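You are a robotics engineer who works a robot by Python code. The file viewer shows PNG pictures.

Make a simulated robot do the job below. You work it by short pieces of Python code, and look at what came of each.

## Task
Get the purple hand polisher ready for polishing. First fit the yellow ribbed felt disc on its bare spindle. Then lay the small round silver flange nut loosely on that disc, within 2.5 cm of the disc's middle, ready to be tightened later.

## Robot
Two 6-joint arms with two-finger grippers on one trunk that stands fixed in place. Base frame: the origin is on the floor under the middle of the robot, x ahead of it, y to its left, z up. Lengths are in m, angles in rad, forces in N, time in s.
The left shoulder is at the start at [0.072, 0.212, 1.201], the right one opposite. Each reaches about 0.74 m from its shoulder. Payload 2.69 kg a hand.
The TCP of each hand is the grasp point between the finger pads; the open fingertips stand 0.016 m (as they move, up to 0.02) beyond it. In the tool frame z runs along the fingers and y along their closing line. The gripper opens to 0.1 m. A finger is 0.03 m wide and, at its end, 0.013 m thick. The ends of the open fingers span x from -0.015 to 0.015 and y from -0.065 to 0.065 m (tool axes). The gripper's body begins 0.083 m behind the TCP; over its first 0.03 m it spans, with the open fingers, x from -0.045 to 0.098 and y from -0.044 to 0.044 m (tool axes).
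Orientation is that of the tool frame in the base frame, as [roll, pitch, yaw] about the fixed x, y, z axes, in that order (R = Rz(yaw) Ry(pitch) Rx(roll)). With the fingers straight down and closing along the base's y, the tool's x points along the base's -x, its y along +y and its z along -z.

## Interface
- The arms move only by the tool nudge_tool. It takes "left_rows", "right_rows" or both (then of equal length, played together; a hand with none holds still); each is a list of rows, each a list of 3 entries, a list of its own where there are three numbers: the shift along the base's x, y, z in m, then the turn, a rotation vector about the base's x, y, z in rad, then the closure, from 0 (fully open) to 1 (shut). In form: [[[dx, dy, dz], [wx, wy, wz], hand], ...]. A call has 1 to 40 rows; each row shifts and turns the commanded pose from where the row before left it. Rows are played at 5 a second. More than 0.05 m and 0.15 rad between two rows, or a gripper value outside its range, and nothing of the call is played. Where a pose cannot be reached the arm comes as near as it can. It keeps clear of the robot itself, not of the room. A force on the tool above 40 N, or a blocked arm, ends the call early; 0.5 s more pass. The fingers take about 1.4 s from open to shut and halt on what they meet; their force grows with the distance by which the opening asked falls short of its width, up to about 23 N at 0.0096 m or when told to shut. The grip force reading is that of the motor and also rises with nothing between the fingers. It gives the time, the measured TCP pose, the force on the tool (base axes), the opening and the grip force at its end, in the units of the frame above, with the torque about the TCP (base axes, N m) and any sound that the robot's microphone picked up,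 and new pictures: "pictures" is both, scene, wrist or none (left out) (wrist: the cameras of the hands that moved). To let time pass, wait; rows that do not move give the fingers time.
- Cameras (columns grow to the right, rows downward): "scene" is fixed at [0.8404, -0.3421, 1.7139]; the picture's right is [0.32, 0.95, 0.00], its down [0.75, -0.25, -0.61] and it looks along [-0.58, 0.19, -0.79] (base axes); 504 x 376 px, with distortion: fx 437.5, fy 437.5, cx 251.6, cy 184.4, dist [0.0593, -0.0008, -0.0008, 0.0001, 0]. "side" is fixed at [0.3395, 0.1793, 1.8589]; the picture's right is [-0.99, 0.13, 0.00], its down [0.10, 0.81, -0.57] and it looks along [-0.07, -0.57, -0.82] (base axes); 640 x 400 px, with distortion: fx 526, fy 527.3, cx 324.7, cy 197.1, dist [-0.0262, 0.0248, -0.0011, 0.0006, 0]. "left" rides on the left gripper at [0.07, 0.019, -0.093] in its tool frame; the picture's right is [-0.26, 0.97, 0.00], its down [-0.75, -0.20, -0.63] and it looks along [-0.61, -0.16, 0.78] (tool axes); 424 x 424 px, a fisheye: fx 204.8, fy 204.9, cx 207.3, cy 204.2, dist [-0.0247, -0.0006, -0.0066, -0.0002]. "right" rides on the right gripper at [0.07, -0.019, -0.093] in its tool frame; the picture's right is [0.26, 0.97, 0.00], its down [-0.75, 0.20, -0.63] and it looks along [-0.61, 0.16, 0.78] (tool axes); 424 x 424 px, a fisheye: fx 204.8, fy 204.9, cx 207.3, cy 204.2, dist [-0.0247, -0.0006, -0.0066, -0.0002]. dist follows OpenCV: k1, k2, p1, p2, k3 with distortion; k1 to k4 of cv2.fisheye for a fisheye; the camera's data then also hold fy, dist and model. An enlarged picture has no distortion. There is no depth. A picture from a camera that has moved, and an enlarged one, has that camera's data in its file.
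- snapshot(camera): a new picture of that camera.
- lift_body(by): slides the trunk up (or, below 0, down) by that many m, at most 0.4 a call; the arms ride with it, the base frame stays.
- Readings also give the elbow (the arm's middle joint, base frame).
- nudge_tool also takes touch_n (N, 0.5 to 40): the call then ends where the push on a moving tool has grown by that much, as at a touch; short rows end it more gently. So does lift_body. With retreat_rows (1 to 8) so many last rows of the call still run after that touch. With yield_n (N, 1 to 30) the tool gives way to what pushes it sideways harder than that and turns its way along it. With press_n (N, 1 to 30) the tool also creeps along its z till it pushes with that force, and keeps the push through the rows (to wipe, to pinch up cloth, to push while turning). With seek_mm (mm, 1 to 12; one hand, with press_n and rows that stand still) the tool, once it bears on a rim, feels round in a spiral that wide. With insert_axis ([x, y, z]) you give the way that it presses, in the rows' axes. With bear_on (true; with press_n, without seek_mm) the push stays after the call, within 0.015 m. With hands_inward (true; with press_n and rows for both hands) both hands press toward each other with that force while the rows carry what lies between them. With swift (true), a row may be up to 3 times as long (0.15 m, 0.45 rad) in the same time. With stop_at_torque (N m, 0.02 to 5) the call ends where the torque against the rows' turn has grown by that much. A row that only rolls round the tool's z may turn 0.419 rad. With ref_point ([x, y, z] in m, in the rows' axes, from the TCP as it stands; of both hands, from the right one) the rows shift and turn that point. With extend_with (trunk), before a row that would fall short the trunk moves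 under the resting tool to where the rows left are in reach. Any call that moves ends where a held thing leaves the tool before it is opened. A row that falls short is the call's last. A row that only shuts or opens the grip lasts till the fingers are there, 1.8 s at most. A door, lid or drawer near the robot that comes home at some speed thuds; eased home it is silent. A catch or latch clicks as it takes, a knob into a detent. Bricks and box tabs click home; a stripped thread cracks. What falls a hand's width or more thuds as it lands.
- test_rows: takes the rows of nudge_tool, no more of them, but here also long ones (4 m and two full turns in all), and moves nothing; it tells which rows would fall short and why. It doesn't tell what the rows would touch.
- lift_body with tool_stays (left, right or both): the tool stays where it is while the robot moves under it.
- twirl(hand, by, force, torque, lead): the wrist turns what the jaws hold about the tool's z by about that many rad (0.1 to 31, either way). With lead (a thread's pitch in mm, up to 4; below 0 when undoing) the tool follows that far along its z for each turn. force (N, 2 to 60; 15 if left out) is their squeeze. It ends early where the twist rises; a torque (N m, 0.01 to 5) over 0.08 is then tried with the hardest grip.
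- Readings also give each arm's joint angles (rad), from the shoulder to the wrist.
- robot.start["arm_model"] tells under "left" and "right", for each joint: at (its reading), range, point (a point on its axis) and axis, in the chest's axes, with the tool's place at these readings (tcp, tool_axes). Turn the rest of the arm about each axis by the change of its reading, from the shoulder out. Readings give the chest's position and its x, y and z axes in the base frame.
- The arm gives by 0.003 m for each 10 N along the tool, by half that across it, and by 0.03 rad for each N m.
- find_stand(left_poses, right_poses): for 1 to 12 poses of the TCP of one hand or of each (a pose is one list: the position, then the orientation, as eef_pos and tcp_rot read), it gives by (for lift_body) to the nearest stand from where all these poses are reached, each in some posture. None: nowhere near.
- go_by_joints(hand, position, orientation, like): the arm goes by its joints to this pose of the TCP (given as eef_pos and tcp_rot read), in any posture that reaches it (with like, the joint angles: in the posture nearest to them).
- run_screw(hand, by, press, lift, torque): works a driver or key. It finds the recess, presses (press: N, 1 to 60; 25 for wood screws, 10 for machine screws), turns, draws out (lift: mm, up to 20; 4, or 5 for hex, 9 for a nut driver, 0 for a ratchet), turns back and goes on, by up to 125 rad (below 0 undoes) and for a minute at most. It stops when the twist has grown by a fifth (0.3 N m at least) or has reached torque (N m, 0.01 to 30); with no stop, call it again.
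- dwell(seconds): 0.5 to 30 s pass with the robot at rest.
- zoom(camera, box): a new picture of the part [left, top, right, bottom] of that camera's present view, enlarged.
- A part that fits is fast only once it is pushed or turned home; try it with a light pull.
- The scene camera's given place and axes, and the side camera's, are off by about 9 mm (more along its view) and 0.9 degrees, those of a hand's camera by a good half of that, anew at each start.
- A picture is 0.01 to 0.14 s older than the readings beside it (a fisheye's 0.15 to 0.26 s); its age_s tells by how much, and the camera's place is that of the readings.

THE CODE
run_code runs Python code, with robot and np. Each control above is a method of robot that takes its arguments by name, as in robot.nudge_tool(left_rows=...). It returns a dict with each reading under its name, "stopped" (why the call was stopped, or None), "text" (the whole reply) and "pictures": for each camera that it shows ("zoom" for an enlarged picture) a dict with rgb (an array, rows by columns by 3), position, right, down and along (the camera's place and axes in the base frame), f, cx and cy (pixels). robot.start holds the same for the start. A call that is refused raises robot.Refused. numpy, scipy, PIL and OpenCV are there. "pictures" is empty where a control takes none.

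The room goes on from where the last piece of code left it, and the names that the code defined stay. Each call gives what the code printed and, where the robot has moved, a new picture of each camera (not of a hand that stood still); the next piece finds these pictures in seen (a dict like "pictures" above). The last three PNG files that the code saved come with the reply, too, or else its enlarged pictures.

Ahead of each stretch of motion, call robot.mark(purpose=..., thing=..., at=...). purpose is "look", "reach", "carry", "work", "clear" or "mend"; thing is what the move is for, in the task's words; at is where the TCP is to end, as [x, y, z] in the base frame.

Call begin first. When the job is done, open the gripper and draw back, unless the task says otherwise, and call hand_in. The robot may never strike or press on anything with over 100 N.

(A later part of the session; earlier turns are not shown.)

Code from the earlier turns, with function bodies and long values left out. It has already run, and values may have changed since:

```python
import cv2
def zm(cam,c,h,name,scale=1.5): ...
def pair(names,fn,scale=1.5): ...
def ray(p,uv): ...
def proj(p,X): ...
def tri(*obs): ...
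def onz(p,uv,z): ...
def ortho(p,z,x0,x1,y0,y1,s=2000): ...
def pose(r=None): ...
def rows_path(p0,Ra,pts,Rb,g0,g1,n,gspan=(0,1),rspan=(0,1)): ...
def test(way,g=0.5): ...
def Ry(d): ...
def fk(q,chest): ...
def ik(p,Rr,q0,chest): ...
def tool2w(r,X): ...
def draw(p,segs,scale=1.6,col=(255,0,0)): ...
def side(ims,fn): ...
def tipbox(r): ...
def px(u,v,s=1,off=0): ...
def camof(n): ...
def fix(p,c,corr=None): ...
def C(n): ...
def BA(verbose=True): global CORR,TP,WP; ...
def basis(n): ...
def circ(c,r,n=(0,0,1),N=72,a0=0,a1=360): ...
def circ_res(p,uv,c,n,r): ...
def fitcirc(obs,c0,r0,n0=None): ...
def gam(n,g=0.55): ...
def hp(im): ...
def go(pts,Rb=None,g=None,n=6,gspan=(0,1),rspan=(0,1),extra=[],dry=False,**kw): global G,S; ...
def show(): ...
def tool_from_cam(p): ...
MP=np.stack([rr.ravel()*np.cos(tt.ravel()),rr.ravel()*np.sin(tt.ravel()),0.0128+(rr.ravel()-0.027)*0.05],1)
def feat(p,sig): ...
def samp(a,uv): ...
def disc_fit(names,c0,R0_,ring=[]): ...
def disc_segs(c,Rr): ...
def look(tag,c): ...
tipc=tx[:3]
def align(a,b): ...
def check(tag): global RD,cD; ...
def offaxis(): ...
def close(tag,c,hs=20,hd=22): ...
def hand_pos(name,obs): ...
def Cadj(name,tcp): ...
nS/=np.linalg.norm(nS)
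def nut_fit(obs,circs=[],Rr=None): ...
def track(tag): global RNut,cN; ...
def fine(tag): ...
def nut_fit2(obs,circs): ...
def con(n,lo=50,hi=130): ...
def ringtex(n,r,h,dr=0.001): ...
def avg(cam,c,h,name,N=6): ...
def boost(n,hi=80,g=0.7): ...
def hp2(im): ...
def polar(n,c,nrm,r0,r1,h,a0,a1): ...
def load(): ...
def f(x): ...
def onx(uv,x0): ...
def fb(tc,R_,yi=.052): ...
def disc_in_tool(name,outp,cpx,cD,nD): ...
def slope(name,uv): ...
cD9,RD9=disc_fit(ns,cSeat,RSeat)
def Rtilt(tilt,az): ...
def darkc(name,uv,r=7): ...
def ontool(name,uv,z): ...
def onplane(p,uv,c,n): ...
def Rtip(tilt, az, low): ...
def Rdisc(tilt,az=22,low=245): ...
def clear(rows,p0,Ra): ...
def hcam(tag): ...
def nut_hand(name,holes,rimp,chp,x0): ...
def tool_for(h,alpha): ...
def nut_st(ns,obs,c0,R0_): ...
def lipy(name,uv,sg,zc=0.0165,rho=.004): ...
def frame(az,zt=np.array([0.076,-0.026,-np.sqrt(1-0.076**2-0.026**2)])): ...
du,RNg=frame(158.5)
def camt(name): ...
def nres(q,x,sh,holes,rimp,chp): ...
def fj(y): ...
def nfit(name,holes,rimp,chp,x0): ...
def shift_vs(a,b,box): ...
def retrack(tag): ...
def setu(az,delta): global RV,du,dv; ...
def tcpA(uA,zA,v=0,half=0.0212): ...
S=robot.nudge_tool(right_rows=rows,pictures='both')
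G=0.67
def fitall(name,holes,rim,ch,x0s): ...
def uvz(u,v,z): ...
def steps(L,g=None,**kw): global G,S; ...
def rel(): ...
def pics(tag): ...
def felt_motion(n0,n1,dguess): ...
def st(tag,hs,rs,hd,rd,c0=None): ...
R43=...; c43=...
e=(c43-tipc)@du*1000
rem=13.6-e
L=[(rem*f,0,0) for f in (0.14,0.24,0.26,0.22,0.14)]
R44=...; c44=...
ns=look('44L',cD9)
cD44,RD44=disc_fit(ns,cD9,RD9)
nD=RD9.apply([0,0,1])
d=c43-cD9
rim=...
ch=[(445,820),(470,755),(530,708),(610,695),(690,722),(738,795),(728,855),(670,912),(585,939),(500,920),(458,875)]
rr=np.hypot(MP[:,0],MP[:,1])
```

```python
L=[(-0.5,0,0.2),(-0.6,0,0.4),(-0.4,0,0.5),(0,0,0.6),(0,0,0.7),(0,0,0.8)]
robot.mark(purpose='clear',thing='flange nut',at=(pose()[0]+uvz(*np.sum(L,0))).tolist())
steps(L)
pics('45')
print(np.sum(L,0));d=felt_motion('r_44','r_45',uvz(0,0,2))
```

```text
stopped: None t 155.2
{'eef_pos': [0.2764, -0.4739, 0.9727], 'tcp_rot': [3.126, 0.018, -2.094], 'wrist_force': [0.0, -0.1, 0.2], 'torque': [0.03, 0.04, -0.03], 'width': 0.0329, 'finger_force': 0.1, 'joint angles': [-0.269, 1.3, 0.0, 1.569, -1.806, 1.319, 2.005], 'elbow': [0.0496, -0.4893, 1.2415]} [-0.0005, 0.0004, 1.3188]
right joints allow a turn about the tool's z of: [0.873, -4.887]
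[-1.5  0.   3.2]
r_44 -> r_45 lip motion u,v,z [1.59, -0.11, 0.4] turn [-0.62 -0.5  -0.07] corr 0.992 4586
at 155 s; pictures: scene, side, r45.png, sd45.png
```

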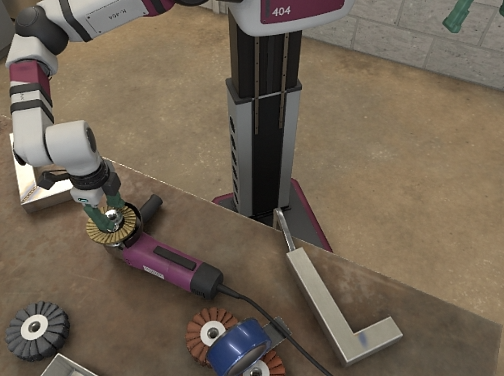

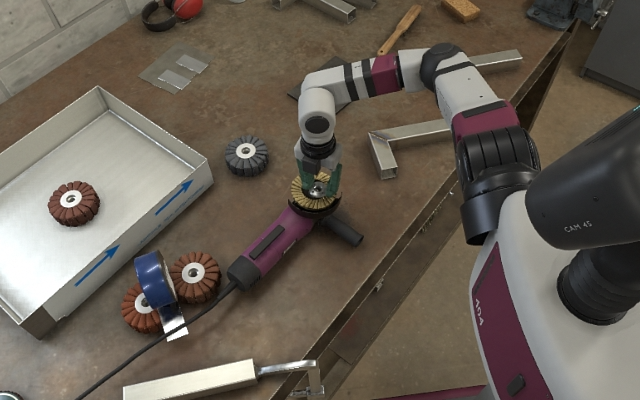

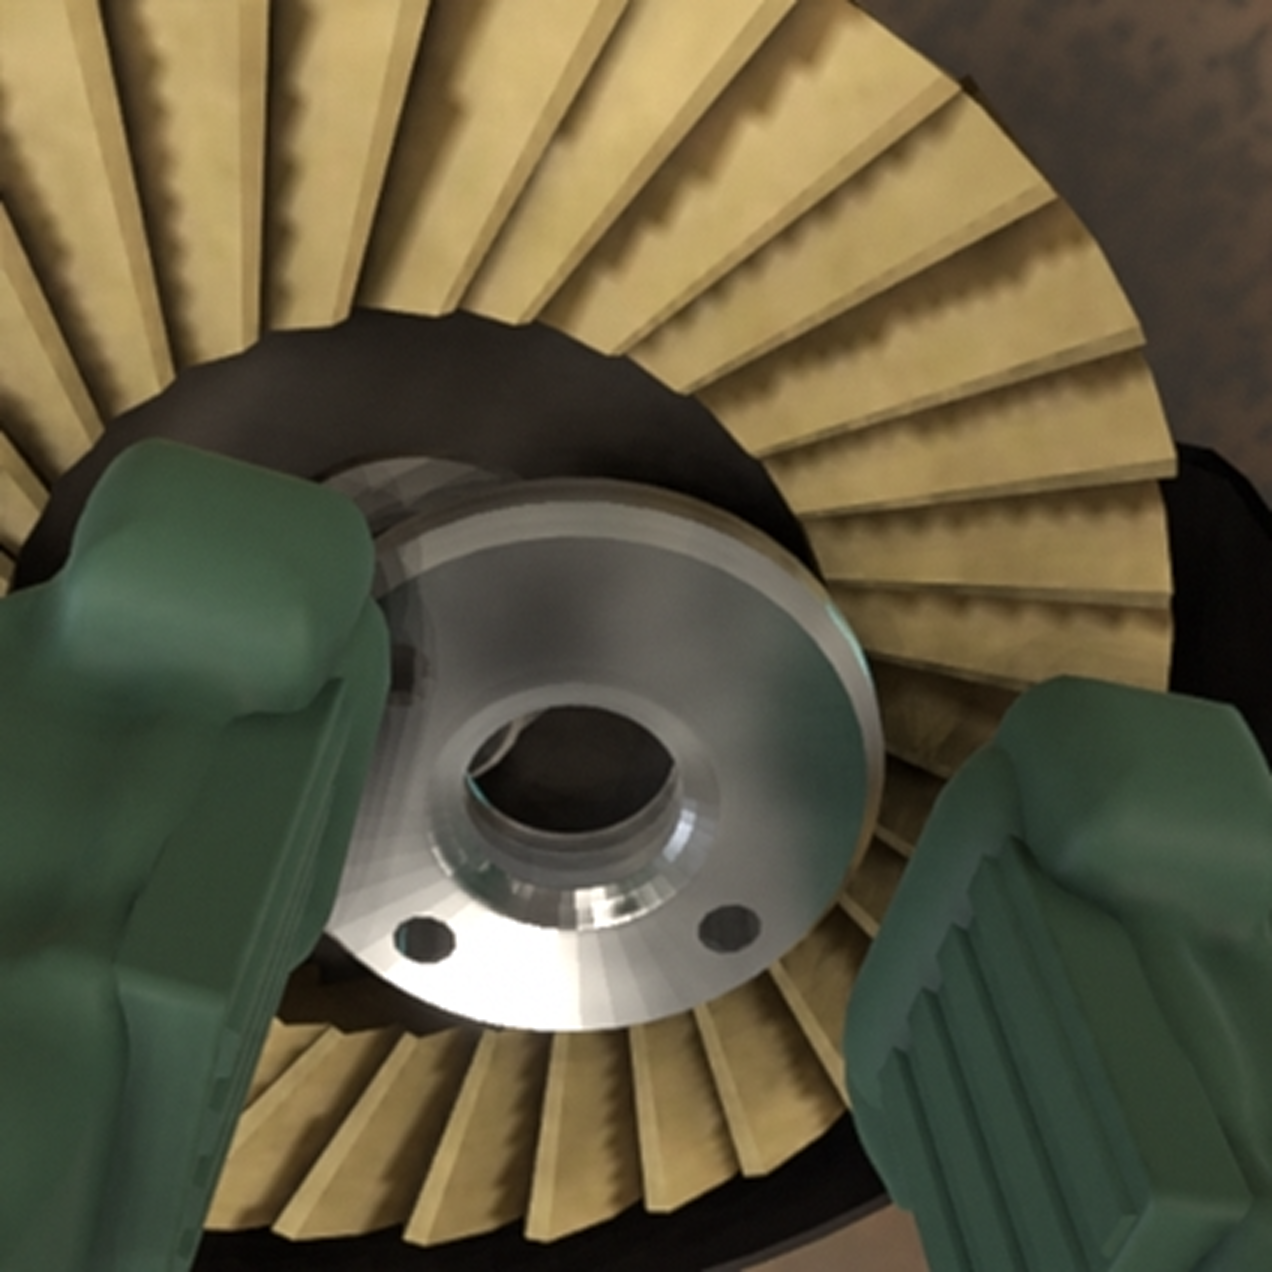

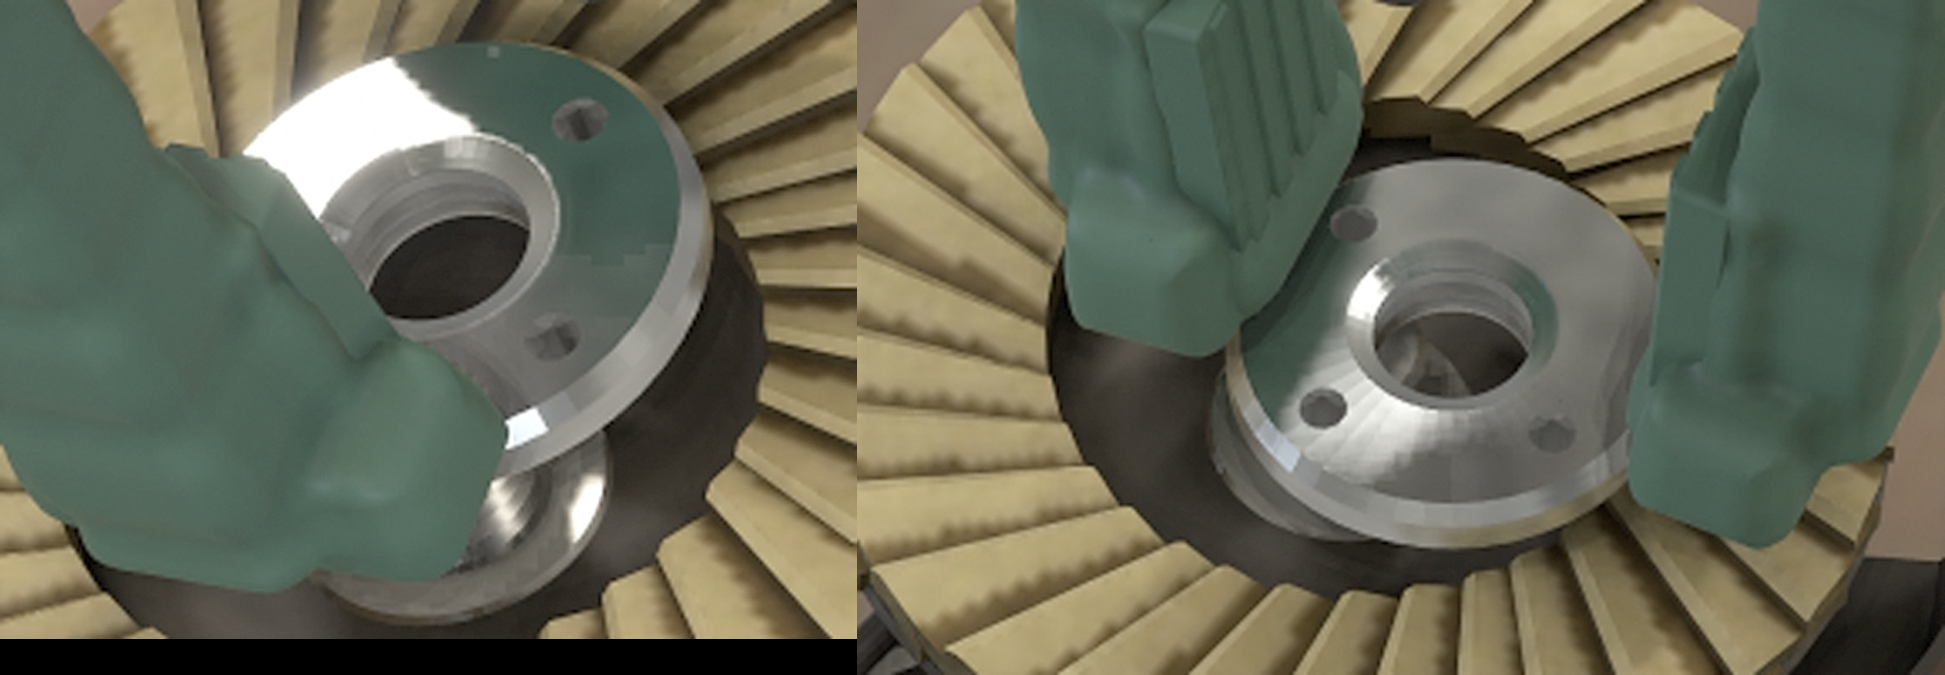

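```python
L=[(0,0,0.8),(0,0,1.4),(0,0,2.2),(0,0,2.6)]
robot.mark(purpose='clear',thing='flange nut',at=(pose()[0]+uvz(*np.sum(L,0))).tolist())
steps(L)
pics('46')
print(np.sum(L,0));d=felt_motion('r_45','r_46',uvz(0,0,7))
```

```text
stopped: None t 156.5
{'eef_pos': [0.2765, -0.4732, 0.9808], 'tcp_rot': [3.126, 0.018, -2.094], 'wrist_force': [-0.4, 0.3, 1.1], 'torque': [0.0, -0.02, 0.02], 'width': 0.0329, 'finger_force': 0.0, 'joint angles': [-0.286, 1.337, 0.0, 1.588, -1.773, 1.309, 2.019], 'elbow': [0.0525, -0.4924, 1.2535]} [-0.0004, 0.0002, 1.3188]
right joints allow a turn about the tool's z of: [0.873, -4.887]
[0. 0. 7.]
r_45 -> r_46 lip motion u,v,z [0.29, 0.91, 7.78] turn [ 0.03  0.   -0.04] corr 0.992 5085
at 156 s; pictures: scene, right, side, r46.png, sd46.png
```

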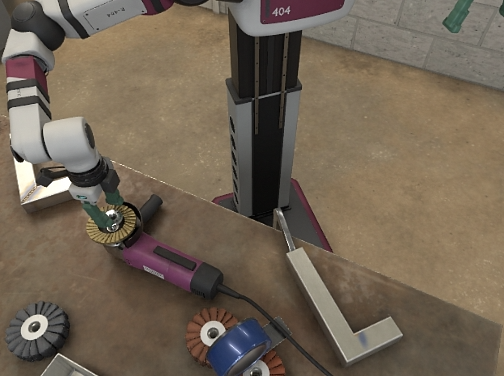

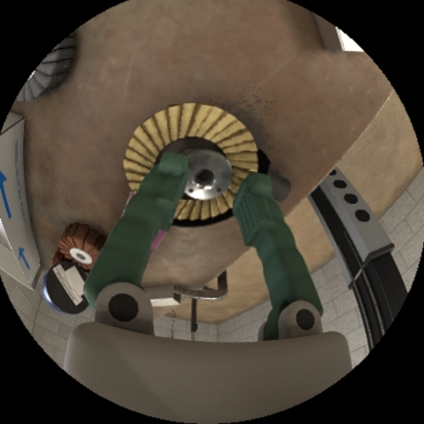

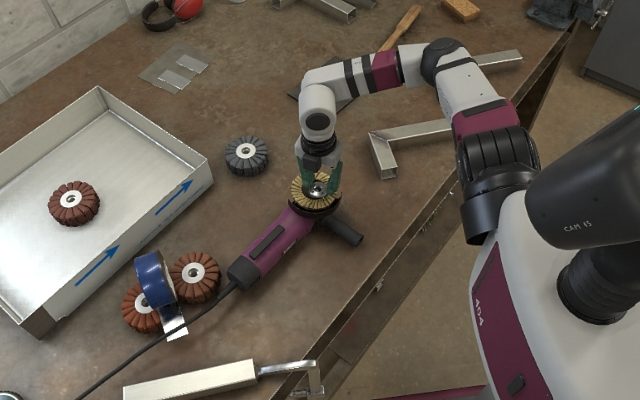

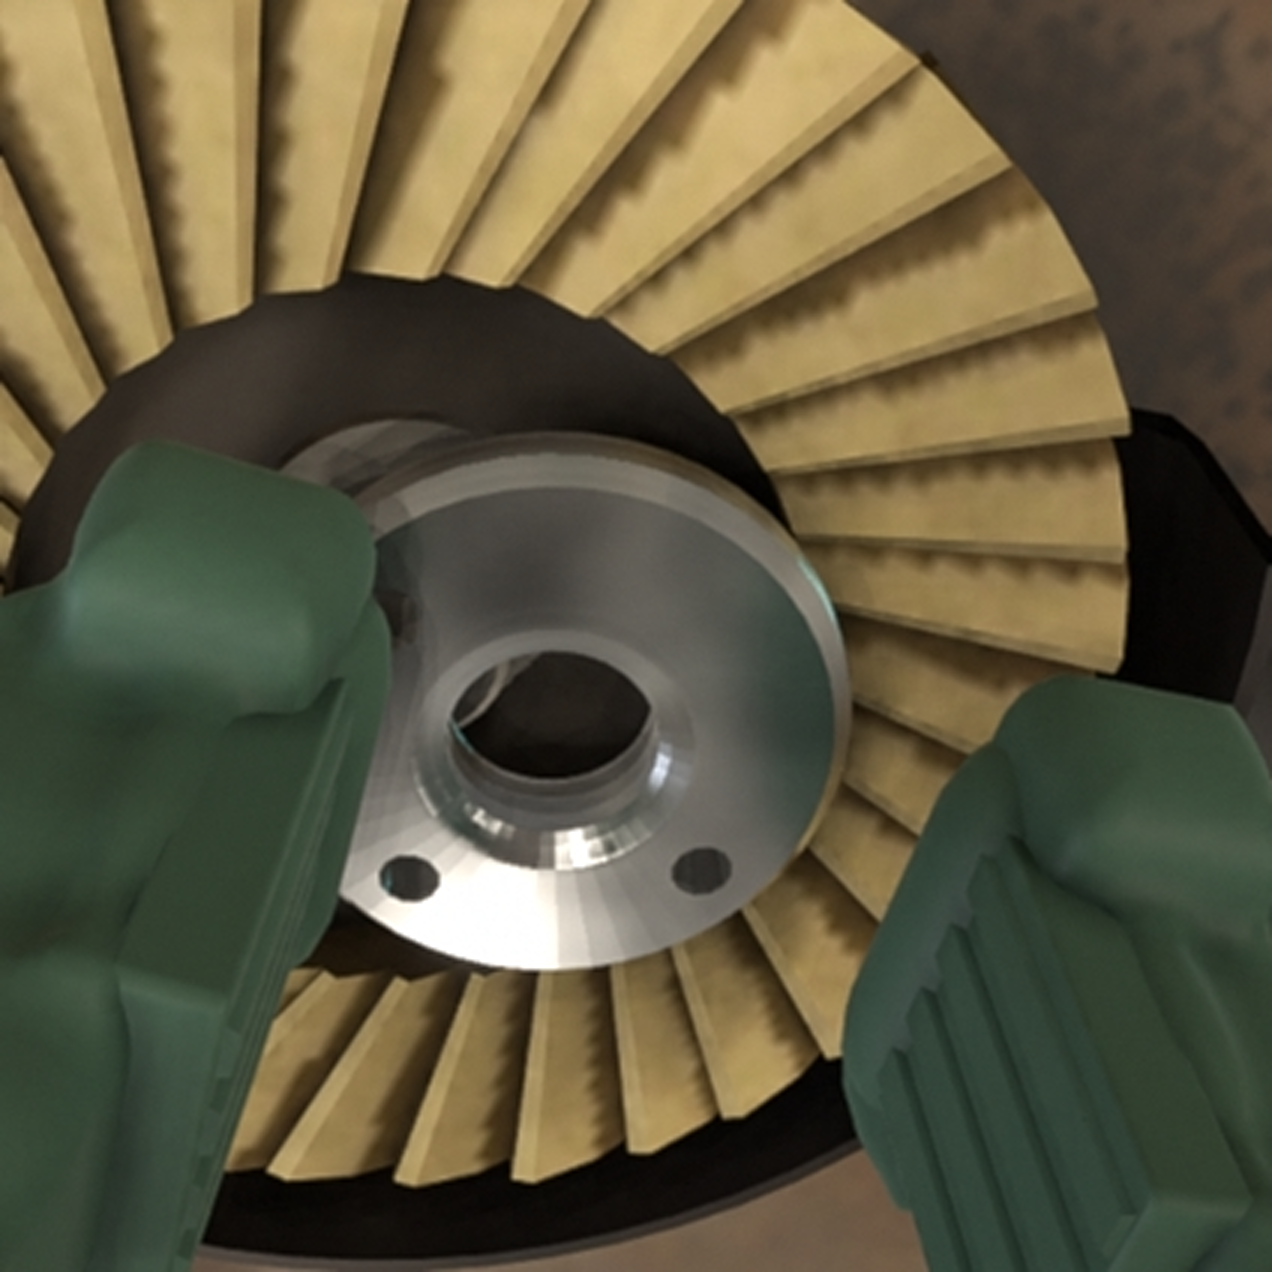

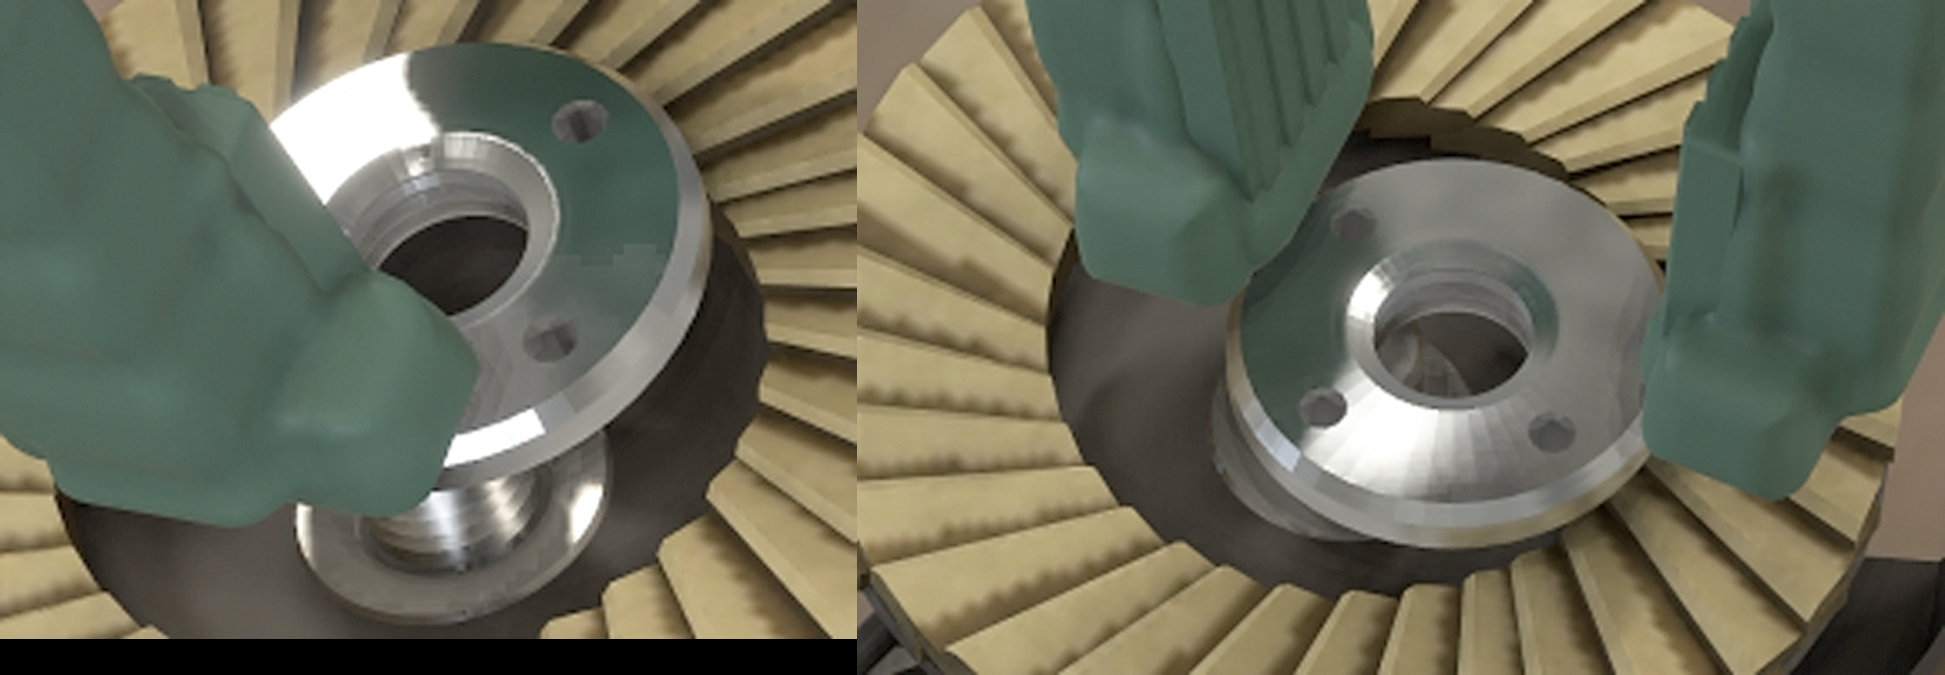

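```python
c46,R46=st('46',{0:(551,342),1:(580,121)},[(275,122),(330,82),(400,54),(470,42),(520,45),(590,68),(655,125),(679,210),(655,297),(595,370),(530,412),(460,437)],
 {0:(1323,407),1:(1553,432),-1:(1353,223)},[(1240,335),(1325,195),(1275,420),(1345,478),(1450,503),(1550,483),(1620,440),(1620,223),(1570,182),(1510,162),(1440,158)])
nD=RD9.apply([0,0,1]);d=c46-cD9;print('height over hub',d@nD*1000,'offset',np.linalg.norm(d-(d@nD)*nD)*1000,'horizontal',np.hypot(*d[:2])*1000)
p0,R0p=pose()
for dlt in ([0.06,0.04,0.10],[0.08,0.08,0.11],[0.10,0.02,0.11],[0.0,0.10,0.11]):
    print(dlt)
    rows=go([p0+[0,0,0.07],p0+dlt],g=0.0,n=8,gspan=(0.1,1),dry=True)
```

```text
rms 0.14 top centre [ 0.2807 -0.472   0.9454] over tip 7.8 off axis [-8.6  4.4 -0.8] tilt vs spindle 4.2 low az 337.1 tilt vs level 1.1
  u,v,z [9.7, 0.6, 7.8] n u,v -0.072 -0.009
height over hub 20.989738618228575 offset 9.38498297213825 horizontal 11.18245000272339
[0.06, 0.04, 0.1]
every row is in reach
[0.08, 0.08, 0.11]
every row is in reach
[0.1, 0.02, 0.11]
every row is in reach
[0.0, 0.1, 0.11]
every row is in reach
at 156 s; pictures: scene, side
```

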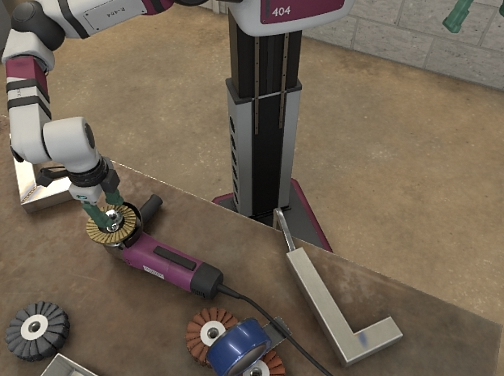

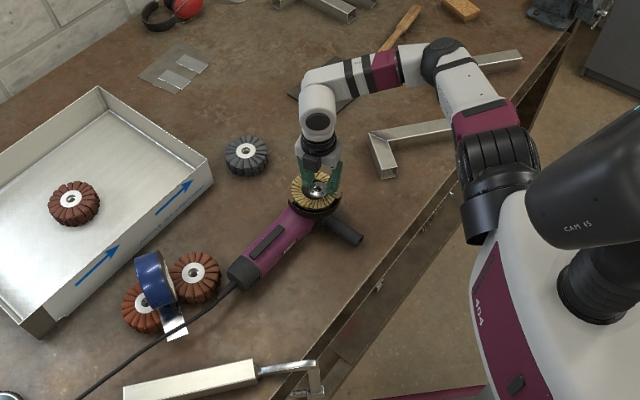

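```python
q0=np.array(S['right_joint angles']);chest=np.array(S['chest position']);p0,R0p=pose()
for dlt in ([0.0,-0.08,0.10],[0.05,-0.08,0.09],[0.08,-0.06,0.09],[0.10,-0.02,0.09],[0.06,0.04,0.10],[0.0,0.0,0.10],[0.12,-0.05,0.10]):
    rows=rows_path(p0,R0p,[p0+[0,0,0.06],p0+dlt],R0p,G,0,8)
    q=q0.copy();p=p0.copy();mx=0;res=0;Q=[]
    for r in rows:
        p=p+r[0];q2,e=ik(p,R0p,q,chest);mx=max(mx,np.abs(q2-q).max());res=max(res,e);q=q2;Q.append(q)
    print(dlt,'max step',round(mx,2),'res',round(res,4),'dq',(q-q0).round(2),'q2',q[1].round(2))
```

```text
[0.0, -0.08, 0.1] max step 0.19 res 0.0028 dq [-0.36  0.52  0.   -0.25  0.72 -0.23 -0.41] q2 1.86
[0.05, -0.08, 0.09] max step 0.1 res 0.0 dq [ 0.3   0.12  0.   -0.4   0.11  0.24 -0.31] q2 1.46
[0.08, -0.06, 0.09] max step 0.11 res 0.0 dq [ 0.46  0.02  0.   -0.41 -0.04  0.35 -0.25] q2 1.35
[0.1, -0.02, 0.09] max step 0.13 res 0.0 dq [ 0.54 -0.06  0.   -0.3  -0.12  0.43 -0.12] q2 1.27
[0.06, 0.04, 0.1] max step 0.1 res 0.0 dq [0.36 0.05 0.   0.08 0.05 0.35 0.19] q2 1.39
[0.0, 0.0, 0.1] max step 0.16 res 0.0115 dq [-0.25  0.53  0.    0.06  0.53 -0.23 -0.02] q2 1.87
[0.12, -0.05, 0.1] max step 0.15 res 0.0 dq [ 0.69 -0.09  0.   -0.51 -0.22  0.47 -0.28] q2 1.24
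at 156 s; pictures: none, as the robot has not moved
```

```python
p0,R0p=pose();tgt=p0+np.array([0.055,-0.08,0.09])
robot.mark(purpose='clear',thing='flange nut',at=tgt.tolist())
go([p0+[0.003,0,0.06],tgt],g=0.0,n=7,gspan=(0.1,1))
ns=look('47L',cD9)
cD47,RD47=disc_fit(ns,cD9,RD9)
print('disc shift mm',((cD47-cD9)*1000).round(1),'turn deg',np.degrees((RD47*RD9.inv()).as_rotvec()).round(2))
side([cv2.resize(gam(n,0.8)['rgb'],None,fx=1.5,fy=1.5,interpolation=cv2.INTER_CUBIC) for n in ns],'fin47L.png')
ns=close('47',tipc+0.005*du+0.004*nS,24,28)
side([cv2.resize(gam(n,0.7)['rgb'],None,fx=1.7,fy=1.7,interpolation=cv2.INTER_CUBIC) for n in ns],'fin47.png')
ims=[]
for cam in ('scene','side'):
    a=robot.start['pictures'][cam]['rgb'];b=robot.snapshot(camera=cam)['pictures'][cam]['rgb']
    ims.append(np.vstack([a,b]))
side([cv2.resize(i,None,fx=1.5,fy=1.5,interpolation=cv2.INTER_CUBIC) for i in ims],'fin47cmp.png')
```

```text
stopped: None t 158.2
{'eef_pos': [0.3345, -0.5525, 1.0699], 'tcp_rot': [3.12, 0.015, -2.095], 'wrist_force': [-0.9, 0.0, 0.0], 'torque': [-0.01, 0.04, -0.02], 'width': 0.0995, 'finger_force': 0.0, 'joint angles': [0.059, 1.424, 0.0, 1.162, -1.709, 1.583, 1.707], 'elbow': [0.1076, -0.4936, 1.2827]} [-0.0002, 0.0003, 1.3188]
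right joints allow a turn about the tool's z of: [1.222, -4.712]
corr [(27470, np.float64(0.9)), (29914, np.float64(0.92))] hub [ 0.2907 -0.4765  0.9257] normal [-0.0838  0.0245  0.9962] spin 0.054
disc shift mm [-0.2  0.1  0.3] turn deg [-0.12  0.13 -0.18]
at 158 s; pictures: scene, right, side, fin47L.png, fin47.png, fin47cmp.png
```

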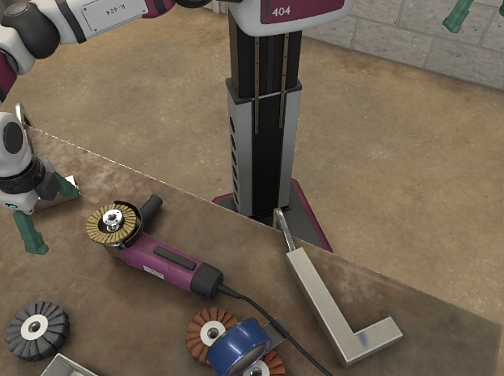

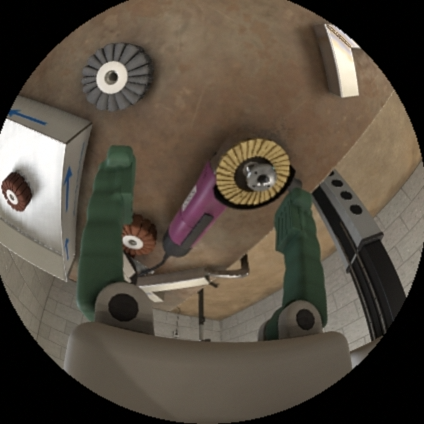

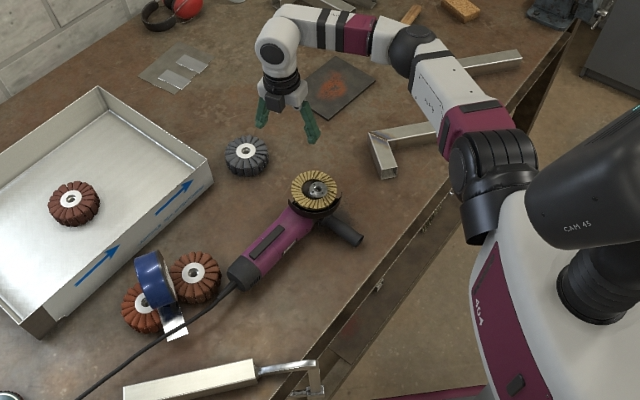

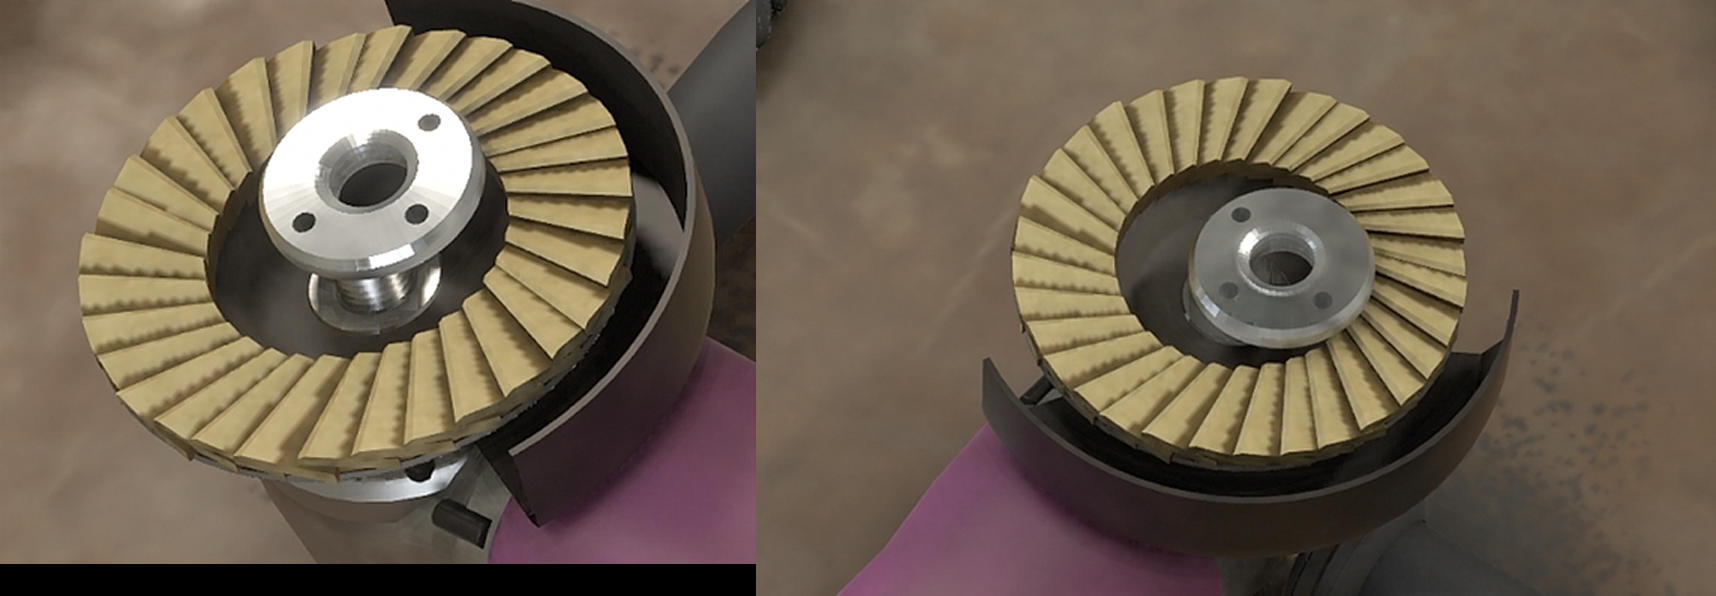

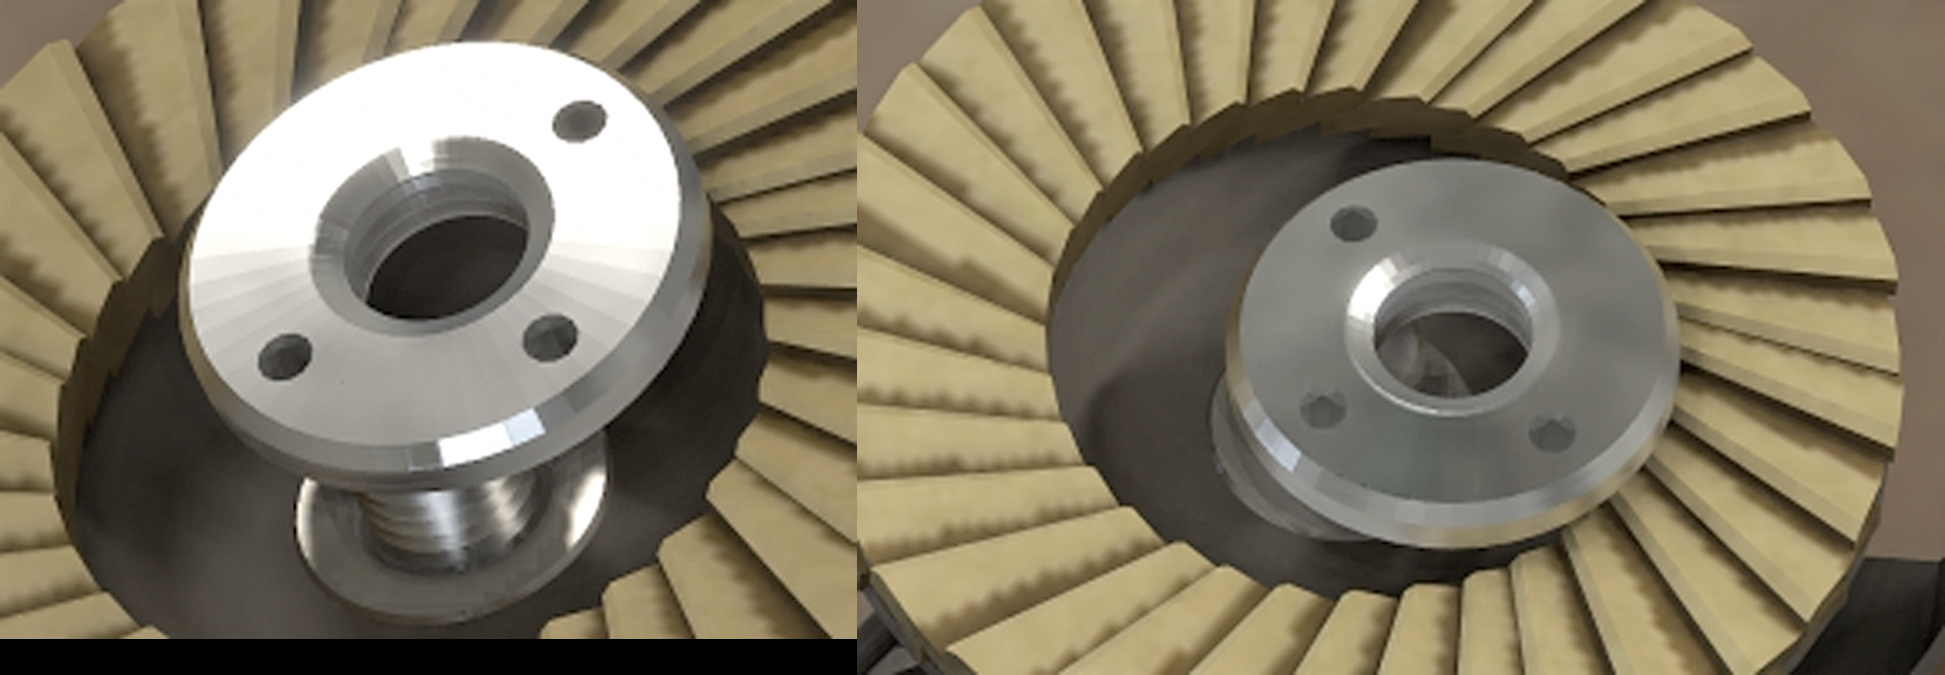

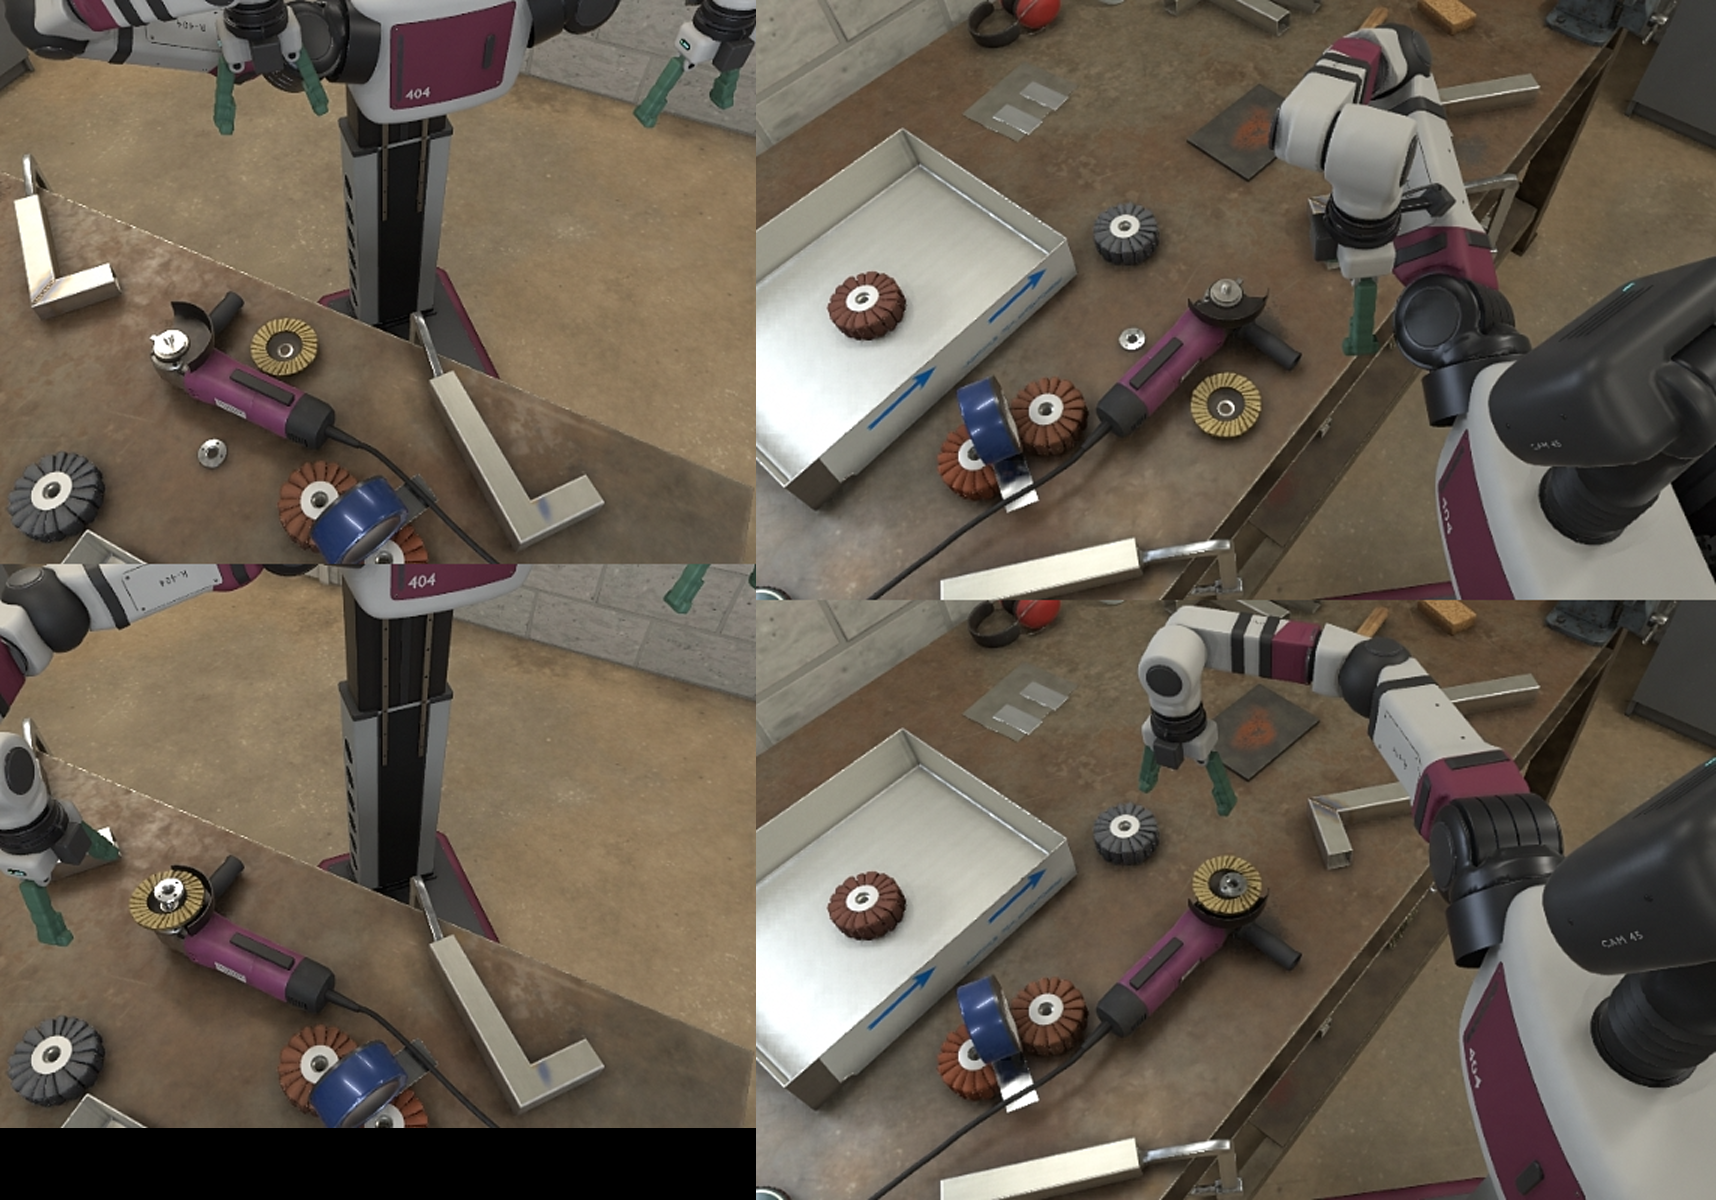

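Request:
hand_in()

```text
Handed in.
```

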